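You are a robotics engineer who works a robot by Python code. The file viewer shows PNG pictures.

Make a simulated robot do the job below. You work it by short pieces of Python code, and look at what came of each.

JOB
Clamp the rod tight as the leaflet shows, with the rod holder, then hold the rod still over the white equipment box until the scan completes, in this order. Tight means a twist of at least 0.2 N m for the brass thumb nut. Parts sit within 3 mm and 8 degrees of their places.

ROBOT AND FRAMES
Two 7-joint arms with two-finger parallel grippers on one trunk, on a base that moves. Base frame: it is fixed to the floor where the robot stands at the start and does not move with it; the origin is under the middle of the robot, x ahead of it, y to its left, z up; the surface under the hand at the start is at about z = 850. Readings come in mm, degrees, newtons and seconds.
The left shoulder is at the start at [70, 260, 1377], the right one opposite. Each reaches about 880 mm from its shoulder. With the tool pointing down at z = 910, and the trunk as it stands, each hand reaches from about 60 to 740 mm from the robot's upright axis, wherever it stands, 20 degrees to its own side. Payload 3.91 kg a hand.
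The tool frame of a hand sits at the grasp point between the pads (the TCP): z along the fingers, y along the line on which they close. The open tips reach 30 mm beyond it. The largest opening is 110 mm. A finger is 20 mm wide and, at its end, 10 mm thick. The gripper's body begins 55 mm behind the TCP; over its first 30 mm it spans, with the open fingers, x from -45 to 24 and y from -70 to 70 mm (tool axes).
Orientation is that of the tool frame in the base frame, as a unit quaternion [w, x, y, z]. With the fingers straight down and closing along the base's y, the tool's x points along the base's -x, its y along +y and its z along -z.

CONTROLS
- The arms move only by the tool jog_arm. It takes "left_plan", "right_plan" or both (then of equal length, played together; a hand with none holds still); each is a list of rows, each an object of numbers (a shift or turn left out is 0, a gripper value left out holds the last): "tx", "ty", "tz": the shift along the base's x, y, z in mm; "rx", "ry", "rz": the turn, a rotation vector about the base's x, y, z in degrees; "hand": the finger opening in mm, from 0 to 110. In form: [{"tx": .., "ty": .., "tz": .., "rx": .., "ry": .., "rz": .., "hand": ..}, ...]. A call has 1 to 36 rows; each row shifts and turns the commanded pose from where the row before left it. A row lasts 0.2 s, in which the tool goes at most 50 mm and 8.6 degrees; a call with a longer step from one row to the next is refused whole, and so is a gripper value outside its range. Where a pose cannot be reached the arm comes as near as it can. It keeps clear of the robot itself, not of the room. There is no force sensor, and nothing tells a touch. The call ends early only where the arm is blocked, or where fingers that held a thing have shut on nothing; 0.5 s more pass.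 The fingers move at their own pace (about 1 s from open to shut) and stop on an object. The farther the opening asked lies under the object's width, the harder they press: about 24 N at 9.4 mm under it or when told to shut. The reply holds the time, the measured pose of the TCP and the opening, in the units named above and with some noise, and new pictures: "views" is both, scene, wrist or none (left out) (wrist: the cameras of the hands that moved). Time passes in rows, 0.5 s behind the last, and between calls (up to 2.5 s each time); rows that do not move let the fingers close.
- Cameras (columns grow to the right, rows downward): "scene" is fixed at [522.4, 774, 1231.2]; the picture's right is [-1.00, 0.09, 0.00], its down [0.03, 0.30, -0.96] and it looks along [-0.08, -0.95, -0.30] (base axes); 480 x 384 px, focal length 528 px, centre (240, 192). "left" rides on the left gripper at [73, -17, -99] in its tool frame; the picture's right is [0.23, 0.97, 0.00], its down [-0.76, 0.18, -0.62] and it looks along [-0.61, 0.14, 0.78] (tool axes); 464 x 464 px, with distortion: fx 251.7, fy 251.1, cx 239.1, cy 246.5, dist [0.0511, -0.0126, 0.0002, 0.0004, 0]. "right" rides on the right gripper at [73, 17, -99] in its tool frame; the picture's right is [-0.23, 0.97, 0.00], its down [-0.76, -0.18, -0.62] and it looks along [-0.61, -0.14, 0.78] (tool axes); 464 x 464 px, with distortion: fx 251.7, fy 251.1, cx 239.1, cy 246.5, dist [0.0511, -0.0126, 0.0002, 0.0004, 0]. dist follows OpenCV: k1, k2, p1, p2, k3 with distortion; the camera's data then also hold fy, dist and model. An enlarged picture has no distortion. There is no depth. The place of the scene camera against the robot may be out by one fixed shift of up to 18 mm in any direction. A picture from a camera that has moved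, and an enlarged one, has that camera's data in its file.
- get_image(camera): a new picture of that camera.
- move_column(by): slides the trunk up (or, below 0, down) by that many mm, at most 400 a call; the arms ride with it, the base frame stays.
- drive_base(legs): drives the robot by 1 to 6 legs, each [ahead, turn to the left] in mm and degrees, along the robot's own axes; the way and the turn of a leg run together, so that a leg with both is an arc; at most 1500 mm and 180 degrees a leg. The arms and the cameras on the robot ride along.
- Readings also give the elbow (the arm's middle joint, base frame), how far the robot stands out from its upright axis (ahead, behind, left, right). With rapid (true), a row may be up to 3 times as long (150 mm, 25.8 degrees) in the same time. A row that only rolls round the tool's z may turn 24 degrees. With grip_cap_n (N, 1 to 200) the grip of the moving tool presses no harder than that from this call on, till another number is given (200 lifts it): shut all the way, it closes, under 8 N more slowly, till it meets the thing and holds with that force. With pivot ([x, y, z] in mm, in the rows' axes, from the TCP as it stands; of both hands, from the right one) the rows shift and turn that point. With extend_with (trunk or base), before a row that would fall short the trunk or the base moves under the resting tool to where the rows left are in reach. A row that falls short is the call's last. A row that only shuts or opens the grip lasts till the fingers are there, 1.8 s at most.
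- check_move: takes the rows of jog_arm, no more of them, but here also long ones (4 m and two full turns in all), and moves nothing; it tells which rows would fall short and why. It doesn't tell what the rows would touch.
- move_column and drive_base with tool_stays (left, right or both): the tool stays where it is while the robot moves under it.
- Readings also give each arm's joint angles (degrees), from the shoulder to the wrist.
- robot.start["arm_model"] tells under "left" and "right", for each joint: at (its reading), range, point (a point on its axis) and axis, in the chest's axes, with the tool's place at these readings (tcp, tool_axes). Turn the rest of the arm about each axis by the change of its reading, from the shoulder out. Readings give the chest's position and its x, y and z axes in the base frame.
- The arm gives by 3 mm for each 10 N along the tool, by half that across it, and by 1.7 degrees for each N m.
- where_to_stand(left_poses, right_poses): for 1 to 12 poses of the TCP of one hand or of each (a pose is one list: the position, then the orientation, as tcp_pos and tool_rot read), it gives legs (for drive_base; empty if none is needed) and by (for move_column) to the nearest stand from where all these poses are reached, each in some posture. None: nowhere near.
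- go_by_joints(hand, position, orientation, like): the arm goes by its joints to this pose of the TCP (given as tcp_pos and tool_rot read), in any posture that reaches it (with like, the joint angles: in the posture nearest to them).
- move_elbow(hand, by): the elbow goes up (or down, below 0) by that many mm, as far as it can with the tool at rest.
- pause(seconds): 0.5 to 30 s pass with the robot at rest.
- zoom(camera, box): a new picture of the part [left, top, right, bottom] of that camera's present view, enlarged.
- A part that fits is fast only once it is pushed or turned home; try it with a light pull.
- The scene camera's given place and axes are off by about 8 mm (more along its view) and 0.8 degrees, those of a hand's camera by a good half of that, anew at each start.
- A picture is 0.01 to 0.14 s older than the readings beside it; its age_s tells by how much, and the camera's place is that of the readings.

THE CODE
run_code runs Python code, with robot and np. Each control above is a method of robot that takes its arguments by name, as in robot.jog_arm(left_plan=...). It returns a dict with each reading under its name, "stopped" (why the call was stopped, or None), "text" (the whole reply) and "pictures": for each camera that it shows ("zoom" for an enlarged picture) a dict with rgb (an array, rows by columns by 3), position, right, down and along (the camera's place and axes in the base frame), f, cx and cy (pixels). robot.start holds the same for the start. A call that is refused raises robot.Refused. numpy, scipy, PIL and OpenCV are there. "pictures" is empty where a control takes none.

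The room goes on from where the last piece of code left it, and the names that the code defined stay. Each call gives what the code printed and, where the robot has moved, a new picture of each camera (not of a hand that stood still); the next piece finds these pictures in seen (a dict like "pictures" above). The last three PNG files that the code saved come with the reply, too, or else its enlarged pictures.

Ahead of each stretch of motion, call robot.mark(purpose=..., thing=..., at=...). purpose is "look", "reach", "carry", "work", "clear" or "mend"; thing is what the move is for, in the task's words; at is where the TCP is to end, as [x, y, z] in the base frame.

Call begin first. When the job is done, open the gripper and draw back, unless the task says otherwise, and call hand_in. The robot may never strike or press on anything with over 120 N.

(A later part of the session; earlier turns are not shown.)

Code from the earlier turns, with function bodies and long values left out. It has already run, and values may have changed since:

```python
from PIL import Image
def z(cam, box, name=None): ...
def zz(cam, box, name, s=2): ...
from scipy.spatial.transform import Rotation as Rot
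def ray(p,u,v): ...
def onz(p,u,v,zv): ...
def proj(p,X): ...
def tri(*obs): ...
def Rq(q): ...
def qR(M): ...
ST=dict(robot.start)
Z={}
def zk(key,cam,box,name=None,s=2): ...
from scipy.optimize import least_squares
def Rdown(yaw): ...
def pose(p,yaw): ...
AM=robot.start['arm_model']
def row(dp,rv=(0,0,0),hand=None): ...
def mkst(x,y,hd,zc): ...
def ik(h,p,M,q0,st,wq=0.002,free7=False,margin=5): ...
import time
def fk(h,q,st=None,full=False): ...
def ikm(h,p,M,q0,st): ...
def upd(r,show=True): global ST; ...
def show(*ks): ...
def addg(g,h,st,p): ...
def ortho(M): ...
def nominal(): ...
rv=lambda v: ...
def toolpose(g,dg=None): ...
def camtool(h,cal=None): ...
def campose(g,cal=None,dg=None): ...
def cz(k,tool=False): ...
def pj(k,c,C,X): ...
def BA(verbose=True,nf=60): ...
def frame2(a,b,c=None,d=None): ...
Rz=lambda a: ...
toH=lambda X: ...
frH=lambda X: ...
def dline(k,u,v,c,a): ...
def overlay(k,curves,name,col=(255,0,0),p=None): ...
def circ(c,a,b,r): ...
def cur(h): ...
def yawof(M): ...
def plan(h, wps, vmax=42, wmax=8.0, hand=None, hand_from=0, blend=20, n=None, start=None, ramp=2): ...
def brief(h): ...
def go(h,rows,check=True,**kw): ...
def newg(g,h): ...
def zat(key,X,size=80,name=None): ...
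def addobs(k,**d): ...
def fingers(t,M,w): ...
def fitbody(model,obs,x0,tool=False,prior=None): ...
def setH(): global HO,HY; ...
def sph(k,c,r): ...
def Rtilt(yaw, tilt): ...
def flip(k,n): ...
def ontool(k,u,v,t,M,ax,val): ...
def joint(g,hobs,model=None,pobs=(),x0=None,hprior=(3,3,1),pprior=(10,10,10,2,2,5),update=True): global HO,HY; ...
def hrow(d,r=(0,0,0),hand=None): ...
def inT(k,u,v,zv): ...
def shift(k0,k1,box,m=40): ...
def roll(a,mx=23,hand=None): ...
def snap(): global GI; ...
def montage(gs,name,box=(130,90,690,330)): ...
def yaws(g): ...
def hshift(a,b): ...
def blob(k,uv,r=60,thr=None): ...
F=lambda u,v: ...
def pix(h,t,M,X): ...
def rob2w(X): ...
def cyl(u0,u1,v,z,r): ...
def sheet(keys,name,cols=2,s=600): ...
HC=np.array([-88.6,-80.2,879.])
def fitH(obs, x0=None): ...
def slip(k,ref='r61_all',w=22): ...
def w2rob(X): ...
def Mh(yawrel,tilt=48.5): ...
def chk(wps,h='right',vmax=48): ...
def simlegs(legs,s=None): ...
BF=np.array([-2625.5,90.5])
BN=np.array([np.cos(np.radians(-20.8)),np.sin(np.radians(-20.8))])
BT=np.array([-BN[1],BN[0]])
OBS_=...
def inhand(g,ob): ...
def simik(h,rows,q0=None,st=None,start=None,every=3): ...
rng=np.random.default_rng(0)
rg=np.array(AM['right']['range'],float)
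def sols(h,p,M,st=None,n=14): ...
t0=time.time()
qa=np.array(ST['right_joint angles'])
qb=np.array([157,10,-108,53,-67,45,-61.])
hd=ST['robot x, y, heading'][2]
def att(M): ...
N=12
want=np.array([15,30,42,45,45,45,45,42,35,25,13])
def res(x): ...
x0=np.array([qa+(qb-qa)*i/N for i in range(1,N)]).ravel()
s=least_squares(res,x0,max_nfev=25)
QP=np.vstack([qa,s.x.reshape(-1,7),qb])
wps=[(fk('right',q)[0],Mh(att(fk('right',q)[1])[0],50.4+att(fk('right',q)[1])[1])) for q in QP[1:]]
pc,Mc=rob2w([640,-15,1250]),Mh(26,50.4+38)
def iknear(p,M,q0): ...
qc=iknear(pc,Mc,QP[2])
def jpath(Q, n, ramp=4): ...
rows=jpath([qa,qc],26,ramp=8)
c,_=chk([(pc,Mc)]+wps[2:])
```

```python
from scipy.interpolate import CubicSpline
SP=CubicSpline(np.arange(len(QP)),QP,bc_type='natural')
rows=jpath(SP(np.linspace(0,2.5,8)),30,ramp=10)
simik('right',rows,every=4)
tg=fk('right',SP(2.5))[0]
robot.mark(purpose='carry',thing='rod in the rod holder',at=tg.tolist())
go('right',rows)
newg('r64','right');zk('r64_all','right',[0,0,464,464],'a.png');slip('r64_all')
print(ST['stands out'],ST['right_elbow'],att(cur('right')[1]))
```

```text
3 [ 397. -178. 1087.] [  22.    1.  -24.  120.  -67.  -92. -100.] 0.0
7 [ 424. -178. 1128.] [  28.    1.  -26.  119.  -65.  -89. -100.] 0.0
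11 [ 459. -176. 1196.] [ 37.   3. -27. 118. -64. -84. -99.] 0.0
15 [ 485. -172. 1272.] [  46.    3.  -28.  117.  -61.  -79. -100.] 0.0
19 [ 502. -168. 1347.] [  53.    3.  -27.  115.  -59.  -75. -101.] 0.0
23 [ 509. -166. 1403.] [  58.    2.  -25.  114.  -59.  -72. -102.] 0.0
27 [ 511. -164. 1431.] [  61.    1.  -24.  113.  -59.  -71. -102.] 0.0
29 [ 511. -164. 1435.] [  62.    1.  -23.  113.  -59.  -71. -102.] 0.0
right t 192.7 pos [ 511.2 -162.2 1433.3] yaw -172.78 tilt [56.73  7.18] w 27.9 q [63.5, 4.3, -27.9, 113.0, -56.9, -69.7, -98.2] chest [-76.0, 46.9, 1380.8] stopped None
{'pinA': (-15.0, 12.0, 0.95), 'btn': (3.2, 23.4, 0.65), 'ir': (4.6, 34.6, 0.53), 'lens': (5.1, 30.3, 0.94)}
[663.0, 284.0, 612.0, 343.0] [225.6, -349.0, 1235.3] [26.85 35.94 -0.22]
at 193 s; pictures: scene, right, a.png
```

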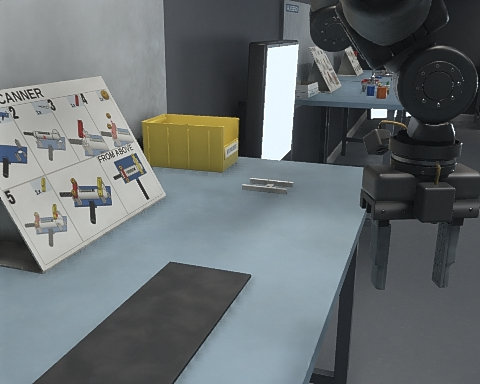

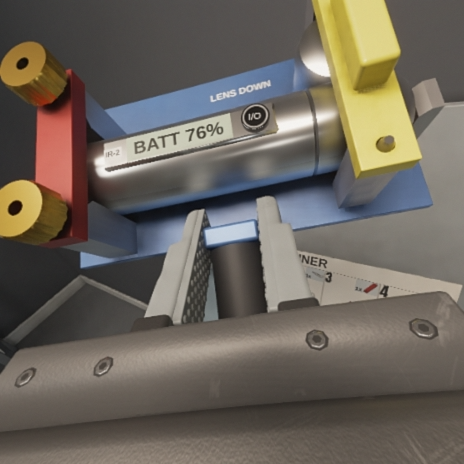

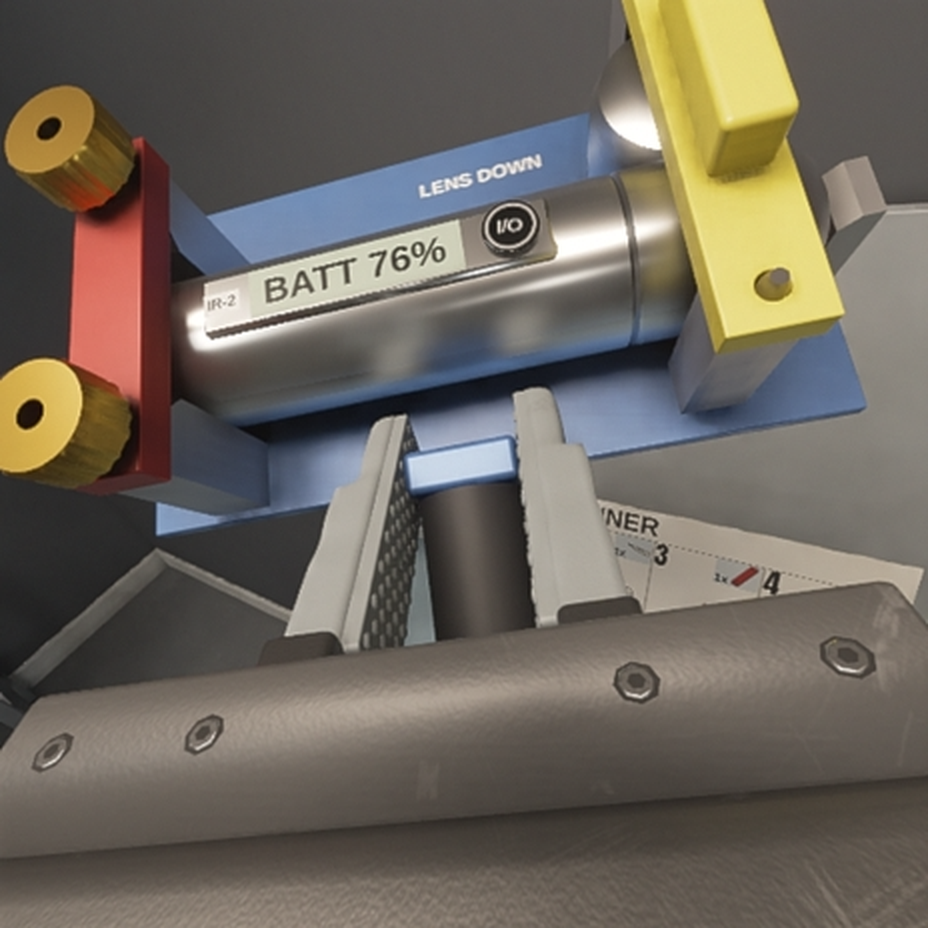

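```python
OBS_['r64']=dict(pinA=(780,278),c_near_l=(157,534),c_near_r=(866,406),nutA=(30,412),nutB=(49,127));inhand('r64',OBS_['r64'])
def tcpafter(legs,h='right'):
    x,y,hd_=simlegs(legs)[-1];return (Rz(hd_)@(w2rob(cur(h)[0])+[7,0,0])+[x,y,0]).tolist()
legs=[[0,-139]]
robot.mark(purpose='carry',thing='rod in the rod holder, to the white equipment box',at=tcpafter(legs))
r=upd(robot.drive_base(legs=legs))
newg('r65','right');zk('r65_all','right',[0,0,464,464],'a.png')
REFPTS=dict(pinA=(780,278),btn=(510,227),ir=(350,272),lens=(480,176));slip('r65_all','r64_all')
```

```text
res [-0.2 -1.1 -1.2 -0.9  0.1  1.   0.7  1.2  0.2 -0.2]
r64 tcp in holder [-61.78 -80.15 892.65] box corner [-144.5   -80.36  901.74] rot [-0.09 -3.99  0.16] holder tilt [33.16 -0.01]
time: 198.7
left_tcp_pos: [-199.6, -350.6, 978.3]
left_tool_rot: [0.001, 0.401, 0.916, -0.001]
left_gripper_width: 59.4
left_joint angles: [83.6, 49.8, -127.6, 142.5, -64.5, -35.5, -74.3]
left_elbow: [-172.6, -573.7, 1334.3]
right_tcp_pos: [-653.0, -195.7, 1434.2]
right_tool_rot: [-0.62, -0.308, 0.662, -0.288]
right_gripper_width: 27.9
right_joint angles: [63.6, 4.1, -27.7, 113.0, -57.5, -69.8, -97.7]
right_elbow: [-573.3, 135.1, 1237.9]
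trunk travel left (down, up): [-890.0, 50.0]
robot x, y, heading: [-79.6, 49.8, -156.9]
stands out: [663.0, 284.0, 612.0, 342.0]
chest position: [-80.2, 47.9, 1380.3]
chest axes: [[-0.9199, -0.3921, -0.0016], [0.3921, -0.9199, 0.0001], [-0.0015, -0.0006, 1.0]]
{'pinA': (0.4, 0.3, 0.9), 'btn': (0.0, 0.4, 0.93), 'ir': (0.2, 0.3, 0.96), 'lens': (0.1, 0.4, 0.97)}
at 199 s; pictures: scene, right, left, a.png
```

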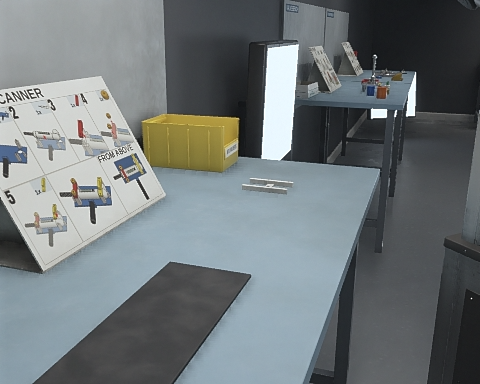

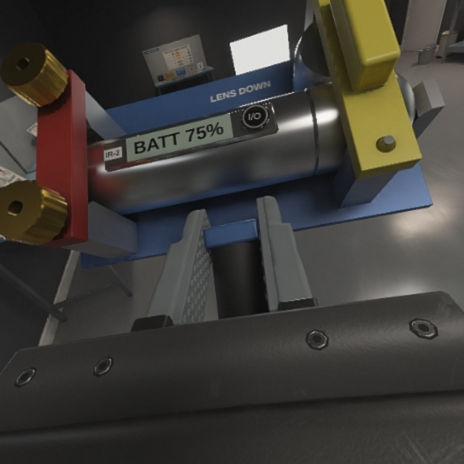

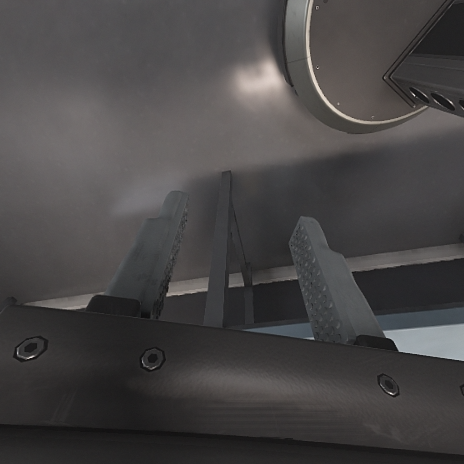

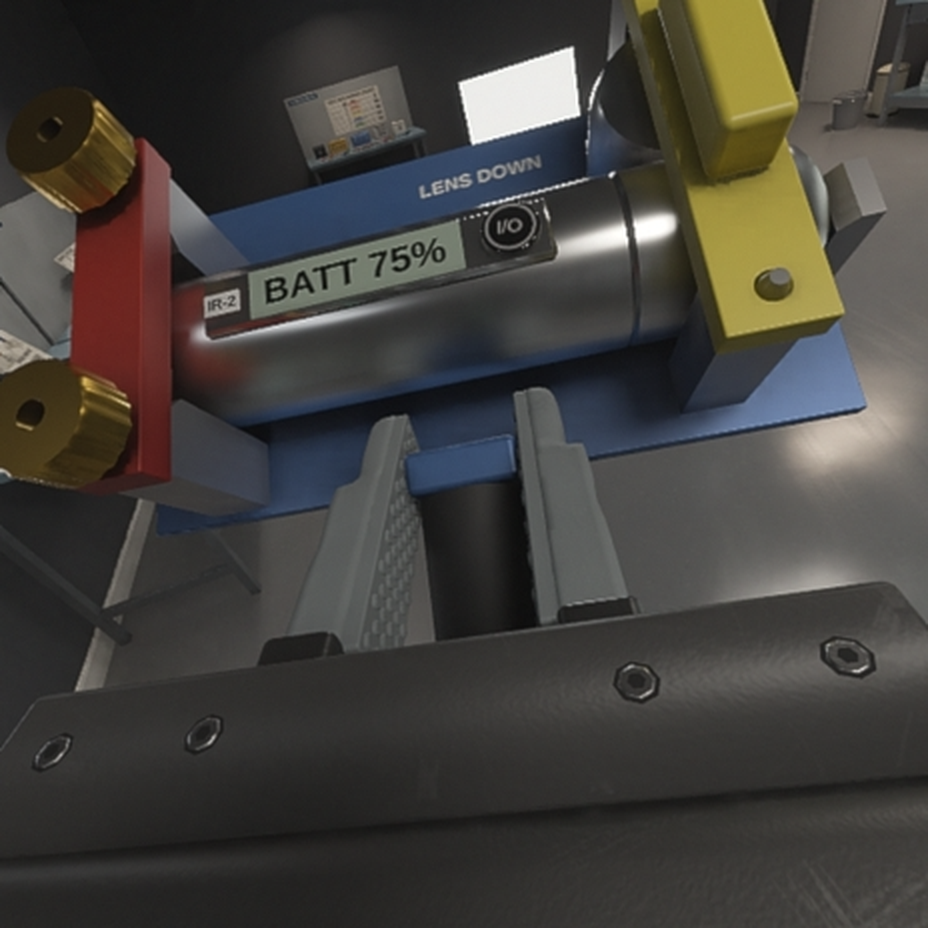

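```python
h0=ST['robot x, y, heading'][2]
def endf(legs):
    x,y,h=ST['robot x, y, heading']
    for d,a in legs:
        for i in range(100):
            h+=a/200;x+=d/100*np.cos(np.radians(h));y+=d/100*np.sin(np.radians(h));h+=a/200
    return np.array([x,y]),h
f_=lambda v:[(endf([[v[0],0],[v[1],-200.8-h0]])[0]-BF)@BN-1030,(endf([[v[0],0],[v[1],-200.8-h0]])[0]-BF)@BT-0]
v=least_squares(f_,[1000,600]).x;legs=[[round(v[0]),0],[round(v[1]),round(-200.8-h0,1)]];print(legs)
robot.mark(purpose='carry',thing='rod in the rod holder, to the white equipment box',at=tcpafter(legs))
r=upd(robot.drive_base(legs=legs))
newg('r66','right');zk('r66_all','right',[0,0,464,464],'a.png');slip('r66_all','r64_all')
newg('l66','left');zk('l66_all','left',[0,0,464,464],'b.png')
```

```text
[[784, 0], [883, -43.9]]
time: 207.5
left_tcp_pos: [-2002.4, -427.7, 977.2]
left_tool_rot: [0.001, 0.73, 0.684, -0.001]
left_gripper_width: 59.4
left_joint angles: [83.6, 49.9, -127.6, 142.5, -64.5, -35.5, -74.4]
left_elbow: [-2144.3, -599.9, 1333.5]
right_tcp_pos: [-2203.1, 9.1, 1430.7]
right_tool_rot: [-0.683, -0.02, 0.729, -0.02]
right_gripper_width: 27.9
right_joint angles: [63.5, 4.7, -28.9, 112.7, -54.9, -69.5, -99.1]
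right_elbow: [-1901.2, 179.9, 1234.6]
trunk travel left (down, up): [-890.0, 50.0]
robot x, y, heading: [-1627.0, -241.3, 156.6]
stands out: [666.0, 284.0, 612.0, 346.0]
chest position: [-1633.0, -241.6, 1379.9]
chest axes: [[-0.9168, 0.3993, -0.0021], [-0.3993, -0.9168, 0.0], [-0.002, 0.0008, 1.0]]
cut short: leg 2
{'pinA': (0.0, 0.7, 0.9), 'btn': (0.0, 1.1, 0.86), 'ir': (0.3, 1.2, 0.84), 'lens': (0.0, 1.3, 0.96)}
at 208 s; pictures: scene, right, left, a.png, b.png
```

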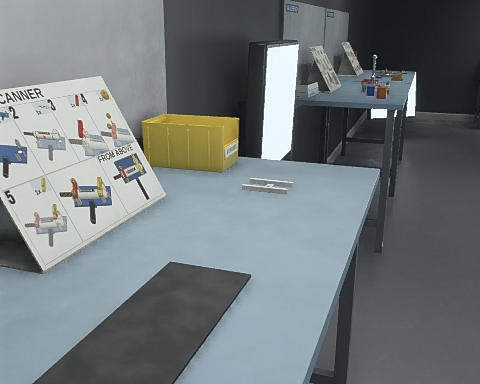

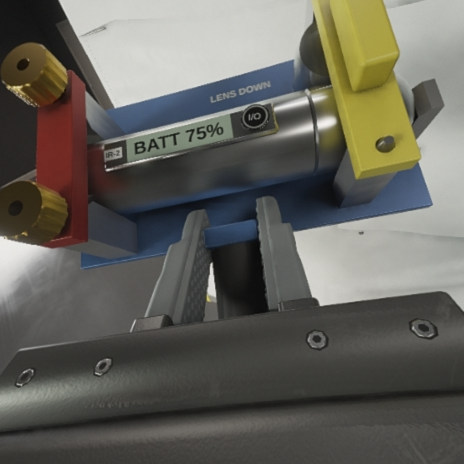

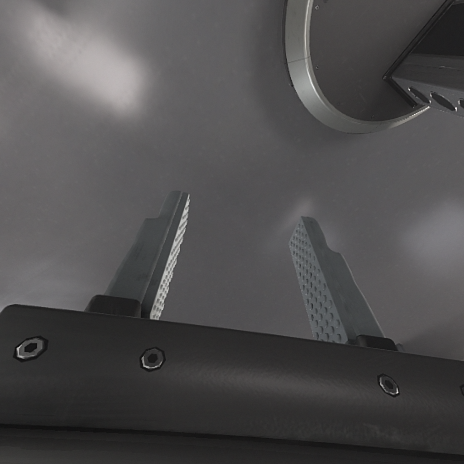

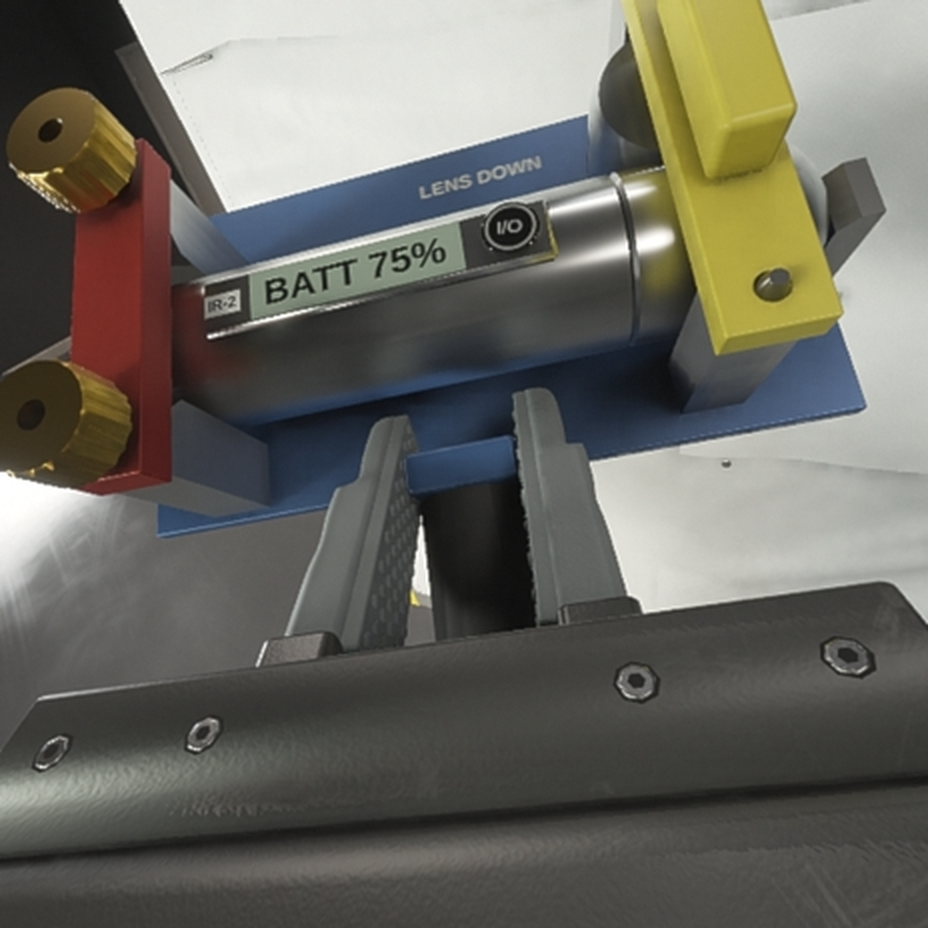

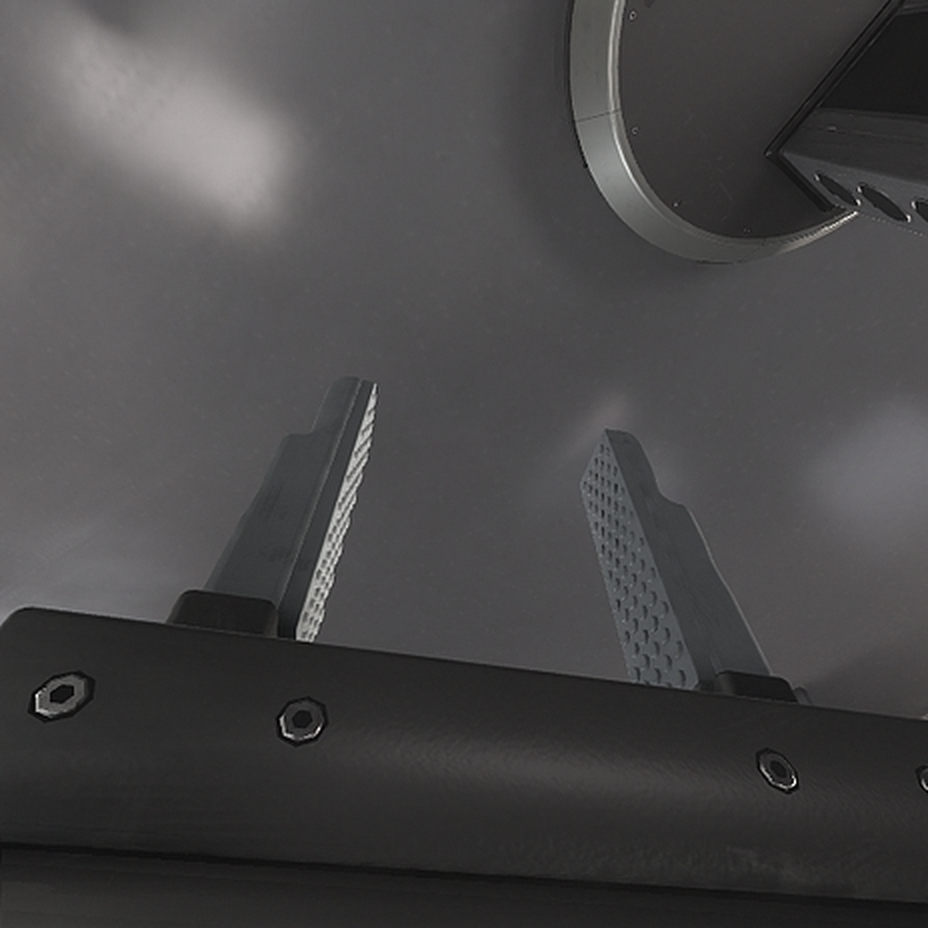

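```python
print(r['stopped'],r.get('cut short'))
def inB(X):return np.array([(X[:2]-BF)@BN,(X[:2]-BF)@BT,X[2]])
for a_,k,b_ in [((726,463),'r50_b',(611,283)),((162,73),'r51_b',(684,360))]:
    X,e=tri((cz('r66_all'),*a_),(cz(k),*b_));print(X,e,inB(X),w2rob(X))
def frB(a,b,z):return np.r_[BF+a*BN+b*BT,z]
bx=[[frB(0,-445,z_) for z_ in np.linspace(655,1690,30)],[frB(0,b,1690) for b in np.linspace(-445,200,30)],[frB(0,b,655) for b in np.linspace(-585,200,30)]]
overlay('r66_all',bx,'a.png')
zk('r66_a','right',[30,0,150,120],'b.png')
Image.fromarray(Z['r51_b']['rgb'][::-1,::-1]).save('c.png')
print(inB(np.r_[ST['robot x, y, heading']]))
```

```text
None leg 2
[-2555.36   199.27  1110.66] [0.84, 0.84] [  26.94  126.59 1110.66] [1021.59  -38.3  1110.66]
[-2792.58  -323.62  1544.46] [1.03, 1.03] [  -9.13 -446.46 1544.46] [1031.63  535.8  1544.46]
[1051.25   44.4   156.6 ]
at 208 s; pictures: a.png, b.png, c.png
```

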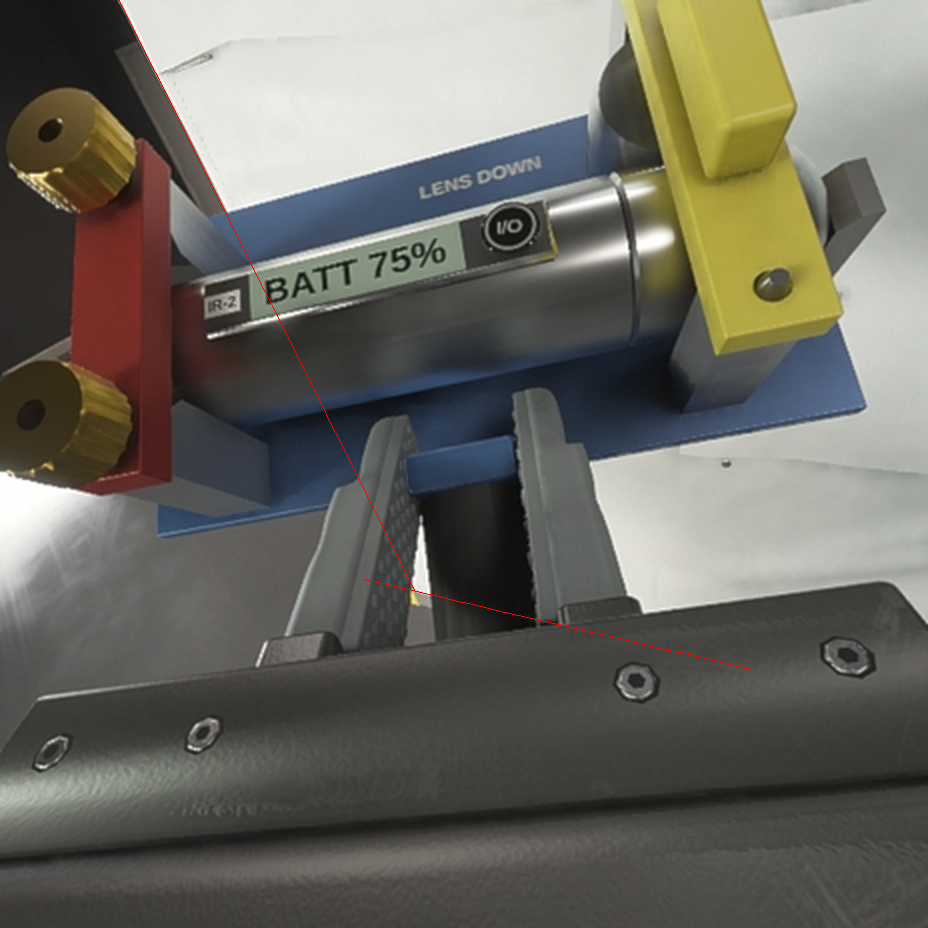

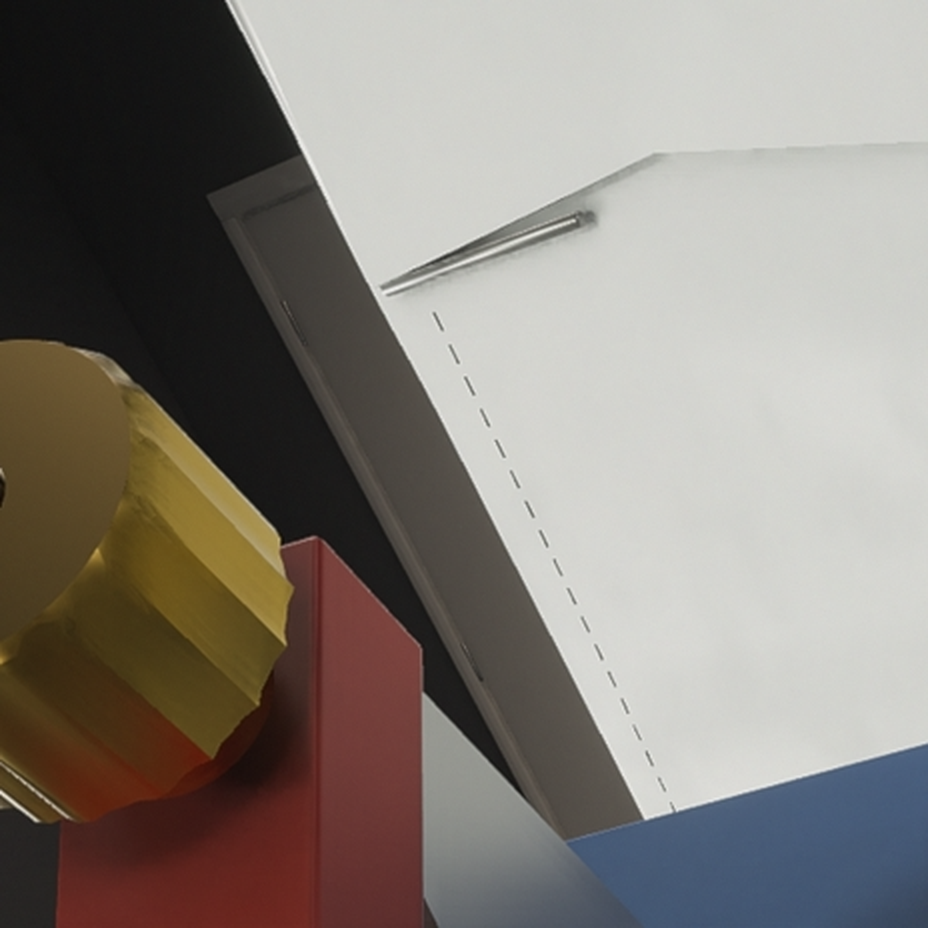

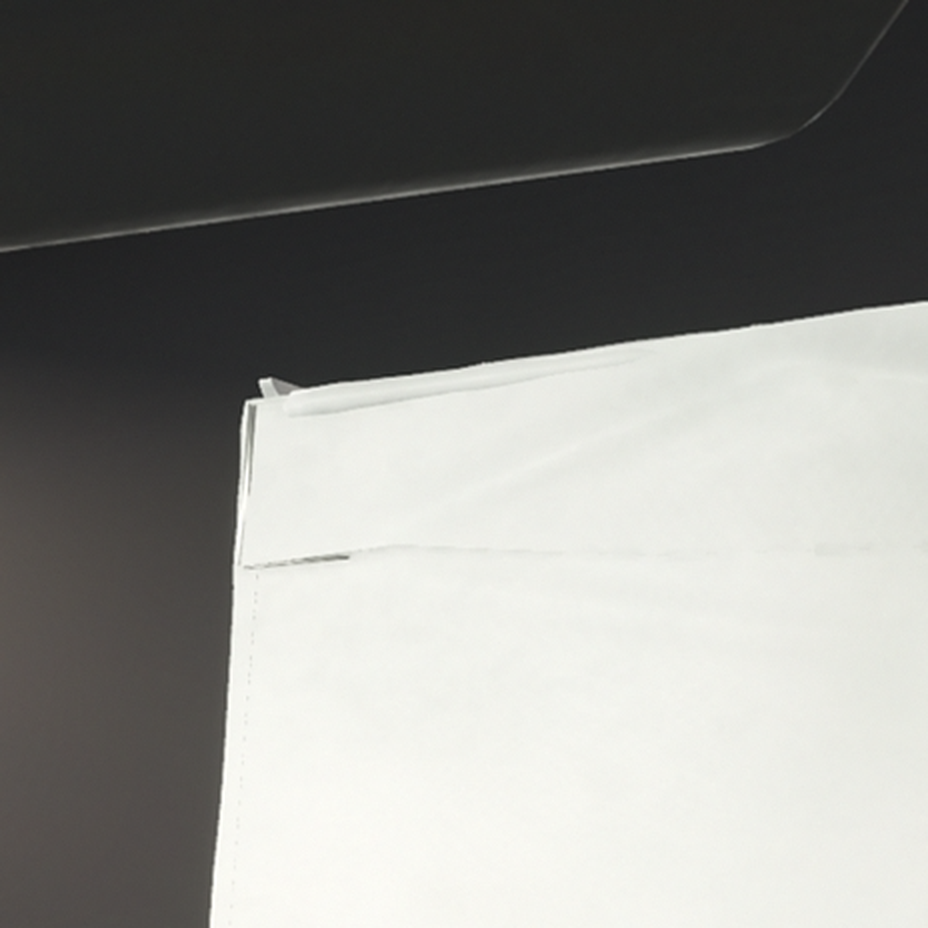

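```python
hd=ST['robot x, y, heading'][2]
tg=fk('right',SP(8.5))[0]+[0,0,48]
robot.mark(purpose='carry',thing='rod in the rod holder, up over the white equipment box',at=tg.tolist())
r=upd(robot.move_column(by=48),False);brief('right');print(ST['trunk travel left (down, up)'])
rows=jpath(SP(np.linspace(2.5,8.5,14)),30,ramp=7)
print(max(np.linalg.norm([r_['tx'],r_['ty'],r_['tz']]) for r_ in rows))
go('right',rows)
newg('r67','right');zk('r67_all','right',[0,0,464,464],'a.png');slip('r67_all','r64_all')
print(ST['stands out'],w2rob(ST['right_elbow']),w2rob(cur('right')[0]),att(cur('right')[1]))
bx=[[frB(0,-445,z_) for z_ in np.linspace(655,1690,30)],[frB(0,b,1690) for b in np.linspace(-445,445,30)],[frB(a,-445,1690) for a in np.linspace(0,-1200,30)],[frB(-1200,b,1690) for b in np.linspace(-445,445,30)]]
overlay('r67_all',bx,'b.png')
```

```text
right t 209.6 pos [-2204.1     7.6  1478.4] yaw 3.16 tilt [-57.09  -3.15] w 27.9 q [65.2, 4.0, -28.0, 111.7, -58.5, -69.5, -96.2] chest [-1630.7, -240.3, 1416.4] stopped None
[-926.0, 14.0]
22.303369921793095
right t 216.6 pos [-2180.1    92.6  1839.4] yaw 9.08 tilt [-56.57  -9.05] w 27.9 q [116.2, 4.8, -11.7, 55.8, -74.3, -46.3, -100.5] chest [-1630.3, -239.8, 1416.2] stopped None
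{'pinA': (-1.9, 2.8, 0.94), 'btn': (0.0, 4.0, 0.94), 'ir': (1.6, 4.3, 0.71), 'lens': (0.2, 5.3, 0.98)}
[679.0, 284.0, 611.0, 346.0] [ 391.66 -282.56 1608.3 ] [ 636.74  -85.6  1839.4 ] [32.3  38.8   0.29]
at 217 s; pictures: scene, right, left, a.png, b.png
```

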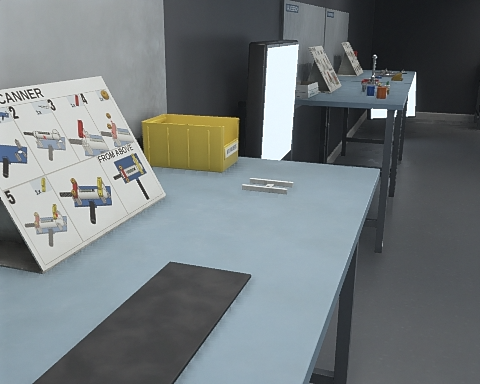

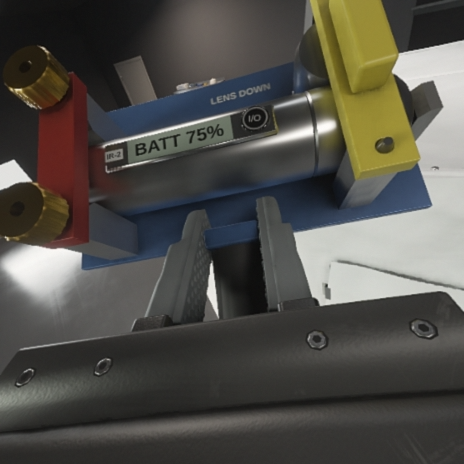

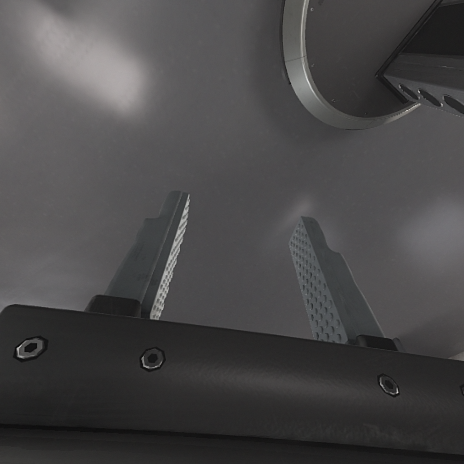

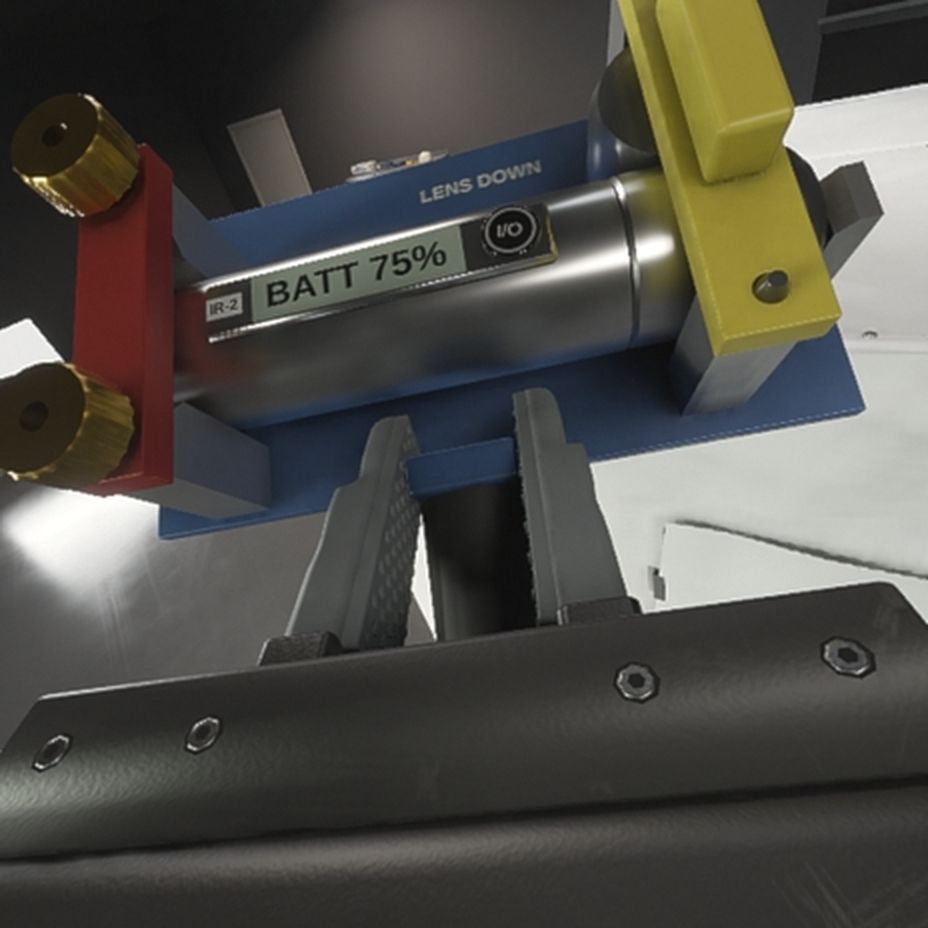

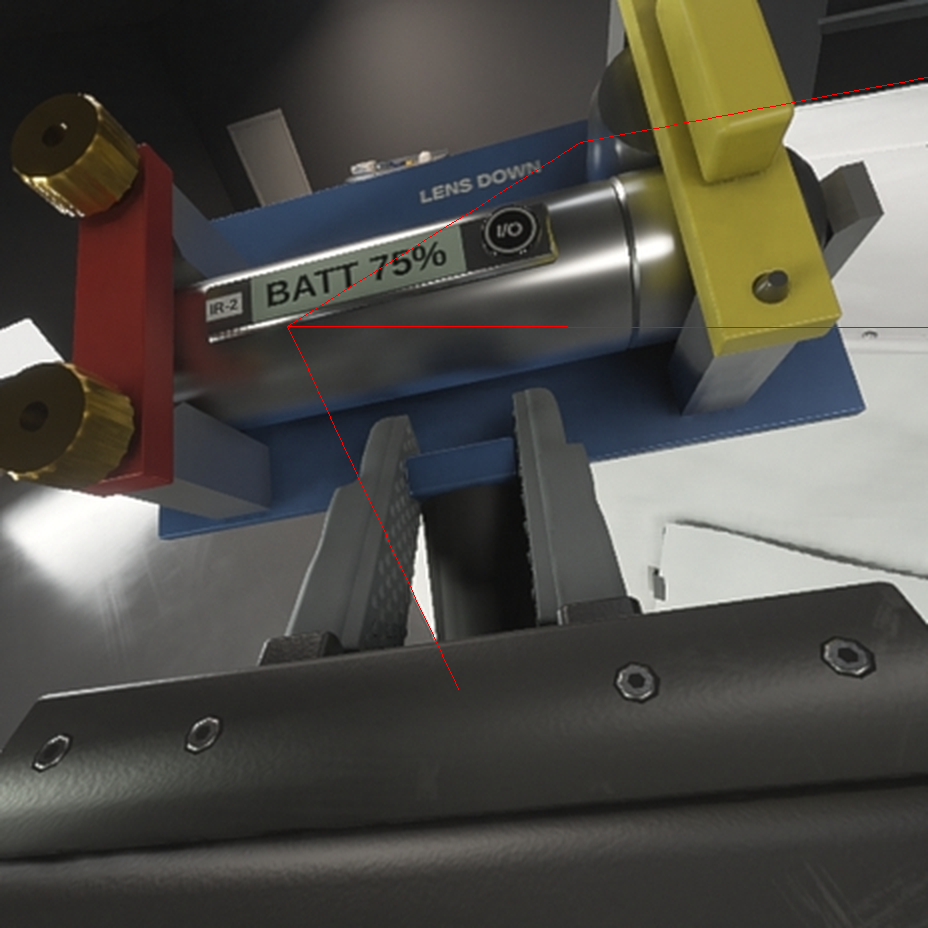

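```python
zk('r67_a','right',[384,130,464,210]);zk('r67_b','right',[374,20,464,110]);zk('r67_c','right',[300,220,400,320])
def stretch(k,name):
    a=Z[k]['rgb'].astype(float);Image.fromarray(np.clip((a-150)*2.8,0,255).astype(np.uint8)).save(name)
stretch('r67_a','a.png');stretch('r67_b','b.png')
rows=jpath(SP(np.linspace(8.5,12,10)),36,ramp=7)
simik('right',rows);print(robot.check_move(right_plan=rows)['text'])
for uv in [(900,350),(869,335),(900,88)]:print(inB(onz(cz('r67_all'),*uv,1690)),inB(onz(cz('r67_all'),*uv,1675)))
```

```text
2 [-2179.    93.  1840.] [117.   5. -12.  55. -75. -46. -99.] 0.0
5 [-2176.    95.  1840.] [119.   5. -13.  53. -77. -45. -99.] 0.0
8 [-2172.    97.  1839.] [121.   6. -14.  48. -80. -43. -98.] 0.0
11 [-2167.    96.  1835.] [124.   6. -17.  44. -82. -40. -96.] 0.0
14 [-2161.    94.  1829.] [127.   7. -21.  40. -85. -37. -95.] 0.0
17 [-2154.    90.  1822.] [131.   7. -26.  35. -87. -31. -94.] 0.0
20 [-2145.    84.  1815.] [135.   7. -35.  31. -89. -23. -92.] 0.0
23 [-2135.    76.  1807.] [139.   6. -46.  27. -91. -12. -91.] 0.0
26 [-2124.    67.  1801.] [144.   5. -62.  26. -91.   3. -89.] 0.0
29 [-2111.    58.  1796.] [149.   4. -81.  30. -89.  23. -84.] 0.1
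32 [-2102.    51.  1794.] [152.   5. -94.  36. -84.  35. -78.] 0.0
35 [-2098.    49.  1793.] [ 154.    6. -100.   40.  -80.   41.  -73.] 0.0
every row is in reach
[  37.35  277.73 1690.  ] [   7.64  281.27 1675.  ]
[  13.24  258.59 1690.  ] [ -18.06  260.86 1675.  ]
[-1128.46   286.49  1690.  ] [-1235.49   290.61  1675.  ]
at 217 s; pictures: scene, a.png, b.png
```

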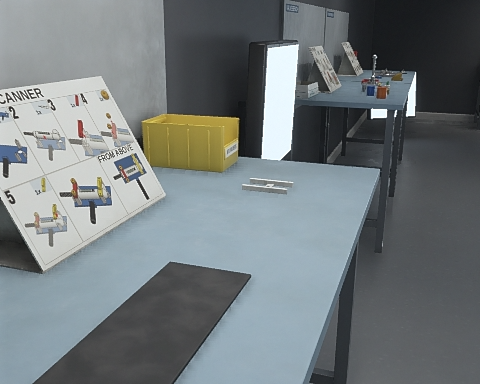

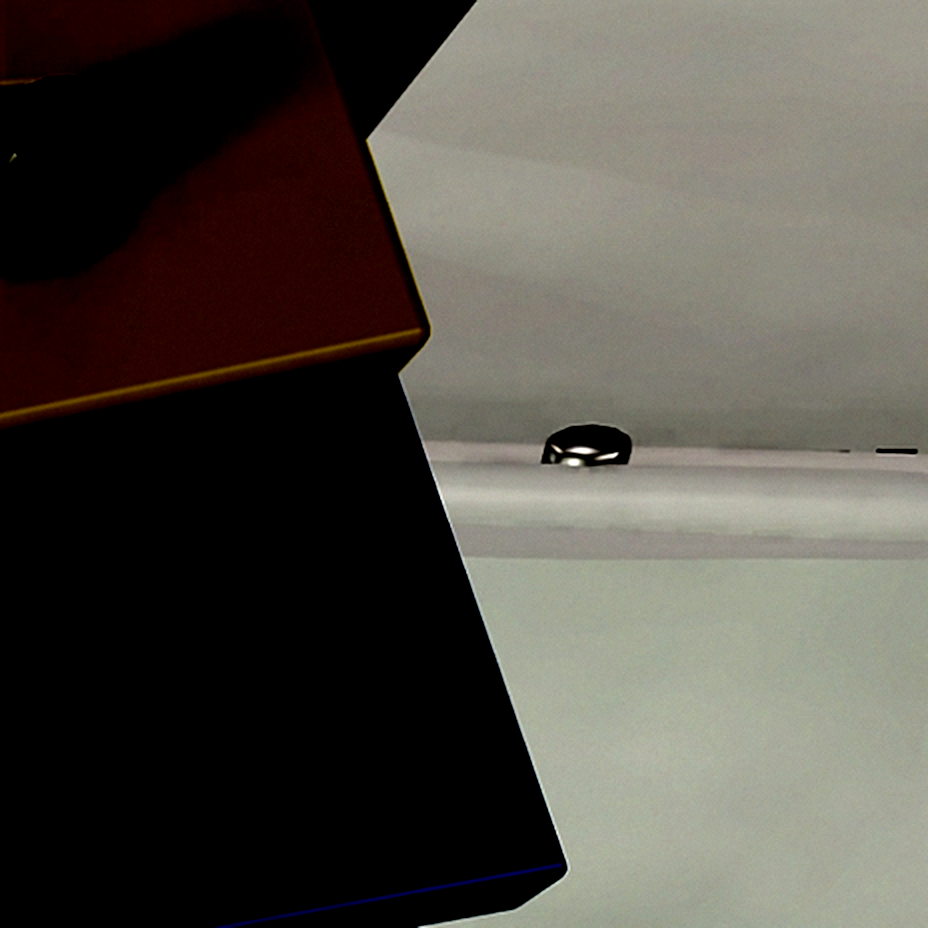

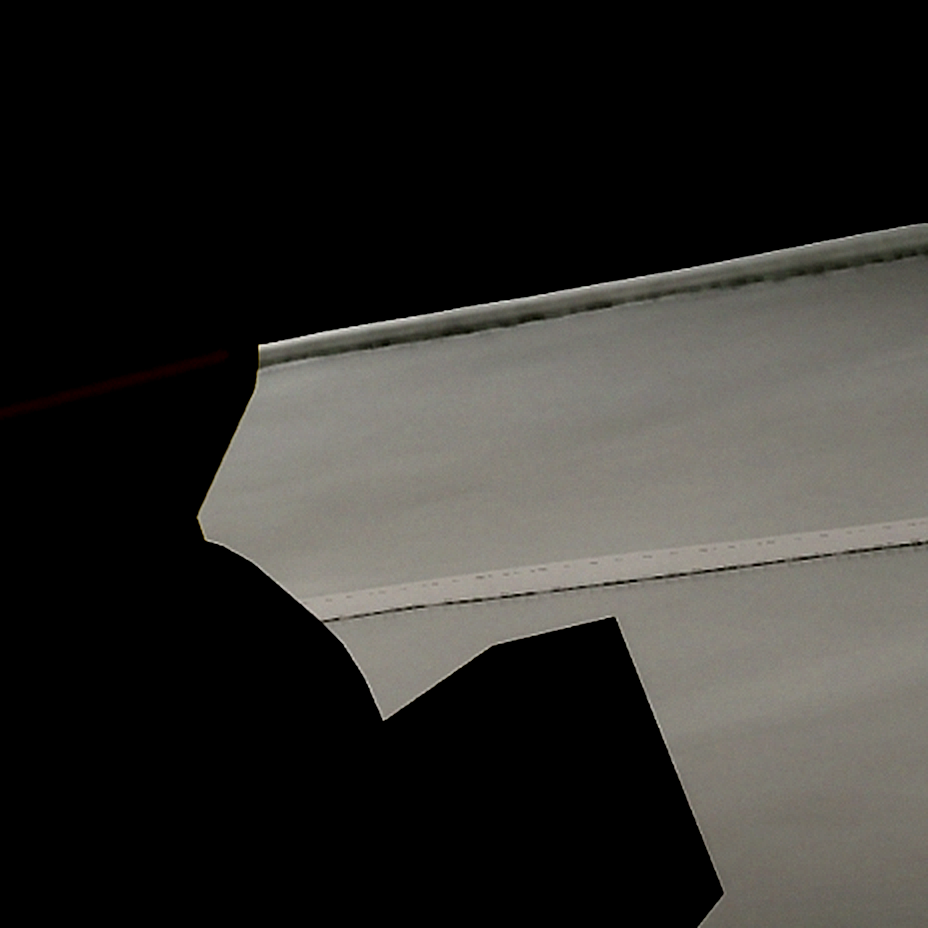

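```python
rows=jpath(SP(np.linspace(8.5,11,8)),28,ramp=8)
tg=fk('right',SP(11))[0]+[0,0,10]
robot.mark(purpose='carry',thing='rod in the rod holder, up over the white equipment box',at=tg.tolist())
go('right',rows)
newg('r68','right');zk('r68_all','right',[0,0,464,464]);slip('r68_all','r64_all')
print(ST['stands out'],w2rob(ST['right_elbow']),w2rob(ST['left_elbow']),w2rob(cur('right')[0]),att(cur('right')[1]))
overlay('r68_all',bx,'a.png')
```

```text
right t 223.7 pos [-2137.5    75.1  1806.5] yaw 12.49 tilt [-50.06 -11.14] w 27.9 q [143.7, 8.1, -70.8, 34.1, -82.9, 10.7, -82.5] chest [-1629.9, -240.8, 1413.4] stopped None
{'pinA': (-3.2, 5.1, 0.95), 'btn': (0.5, 5.7, 0.73), 'ir': (3.6, 5.3, 0.87), 'lens': (1.5, 10.3, 0.96)}
[633.0, 284.0, 611.0, 362.0] [ 282.8 -283.  1725. ] [ 329.81  531.27 1381.2 ] [ 591.46  -87.29 1806.5 ] [35.87 13.12  0.11]
at 224 s; pictures: scene, right, a.png
```

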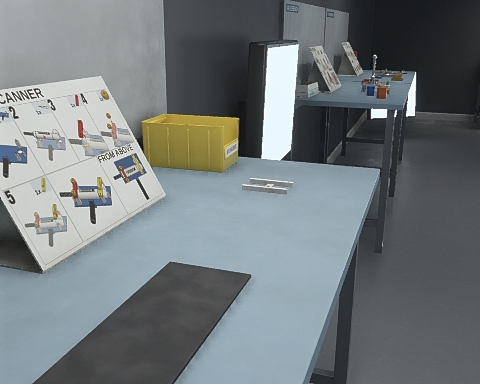

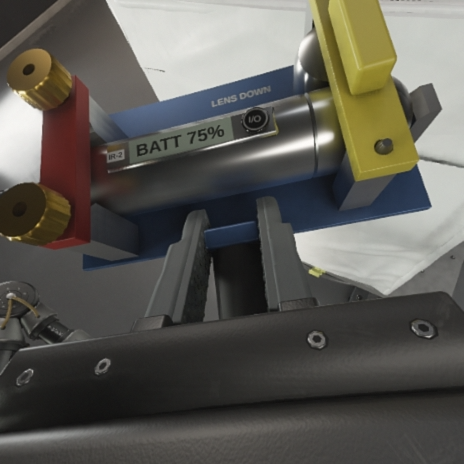

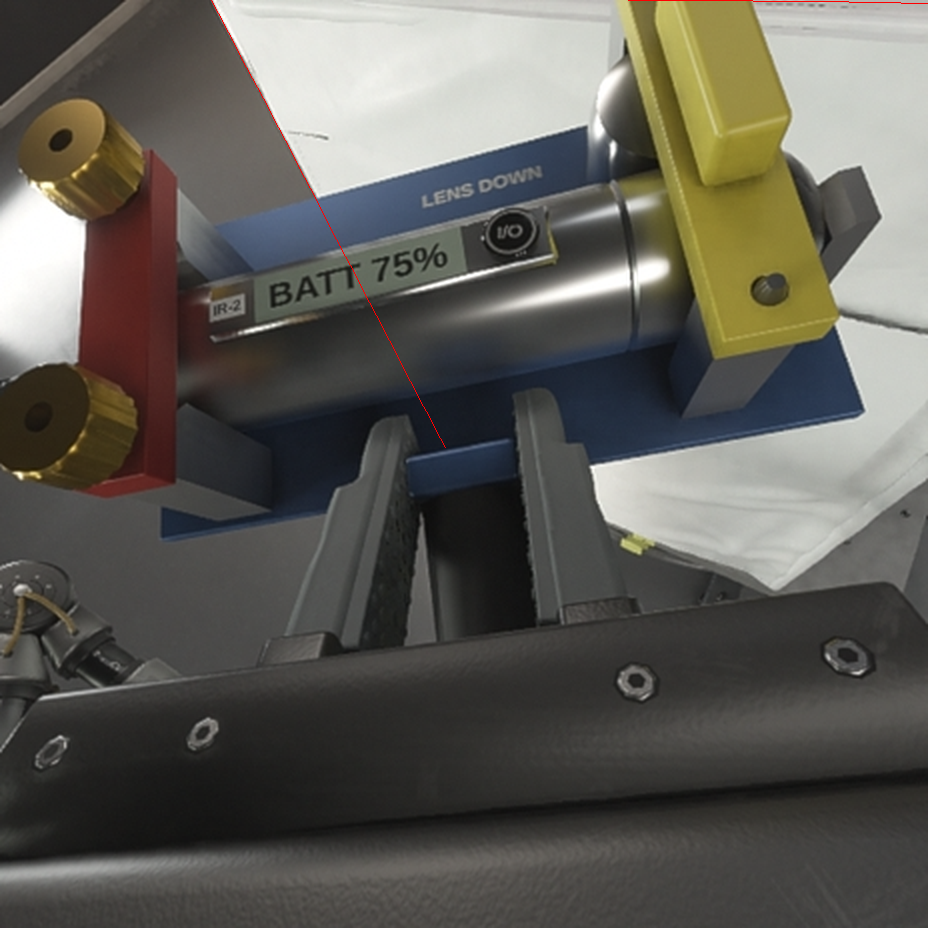

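```python
OBS_['r68']=dict(pinA=(776.5,282),c_near_l=(162,538),c_near_r=(863,409),nutA=(39,415),nutB=(62,139));T,R=inhand('r68',OBS_['r68'])
print([(T+R@(np.array(X)-HC))[2].round() for X in([-174,-80,865],[-46,32,849.5],[-46,-190,849.5],[75,-190,849.5])])
legs=[[550,3.5]]
robot.mark(purpose='carry',thing='rod in the rod holder, over the white equipment box',at=tcpafter(legs))
r=upd(robot.drive_base(legs=legs));hd=ST['robot x, y, heading'][2]
newg('r69','right');zk('r69_all','right',[0,0,464,464]);slip('r69_all','r64_all')
overlay('r69_all',bx,'a.png');print(inB(cur('right')[0]),inB(np.r_[ST['robot x, y, heading']]))
```

```text
res [-0.7 -1.2 -1.8 -0.5  0.8  1.3  1.6  0.9 -0.4 -0.3]
r68 tcp in holder [-61.62 -79.92 894.12] box corner [-144.49  -79.79  901.72] rot [-0.09 -5.02 -0.08] holder tilt [11.47  0.11]
[np.float64(1756.0), np.float64(1767.0), np.float64(1767.0), np.float64(1791.0)]
time: 227.8
left_tcp_pos: [-2512.8, -243.0, 1026.1]
left_tool_rot: [0.0, 0.709, 0.705, 0.0]
left_gripper_width: 59.4
left_joint angles: [86.6, 49.5, -128.5, 144.8, -65.4, -34.1, -71.8]
left_elbow: [-2643.9, -419.9, 1380.0]
right_tcp_pos: [-2678.3, 250.7, 1806.4]
right_tool_rot: [-0.522, -0.121, 0.841, -0.075]
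right_gripper_width: 27.9
right_joint angles: [143.5, 8.5, -70.2, 34.7, -83.0, 10.6, -82.5]
right_elbow: [-2323.3, 334.3, 1723.7]
trunk travel left (down, up): [-924.0, 16.0]
robot x, y, heading: [-2152.7, -32.9, 160.2]
stands out: [631.0, 284.0, 611.0, 365.0]
chest position: [-2153.1, -31.6, 1413.6]
chest axes: [[-0.9403, 0.3403, -0.0006], [-0.3403, -0.9403, -0.0004], [-0.0007, -0.0002, 1.0]]
{'pinA': (-3.6, 5.6, 0.9), 'btn': (0.6, 6.3, 0.5), 'ir': (13.6, 4.3, 0.39), 'lens': (1.5, 10.8, 0.98)}
[-106.25  131.01 1806.4 ] [485.81  52.54 160.2 ]
at 228 s; pictures: scene, right, left, a.png
```

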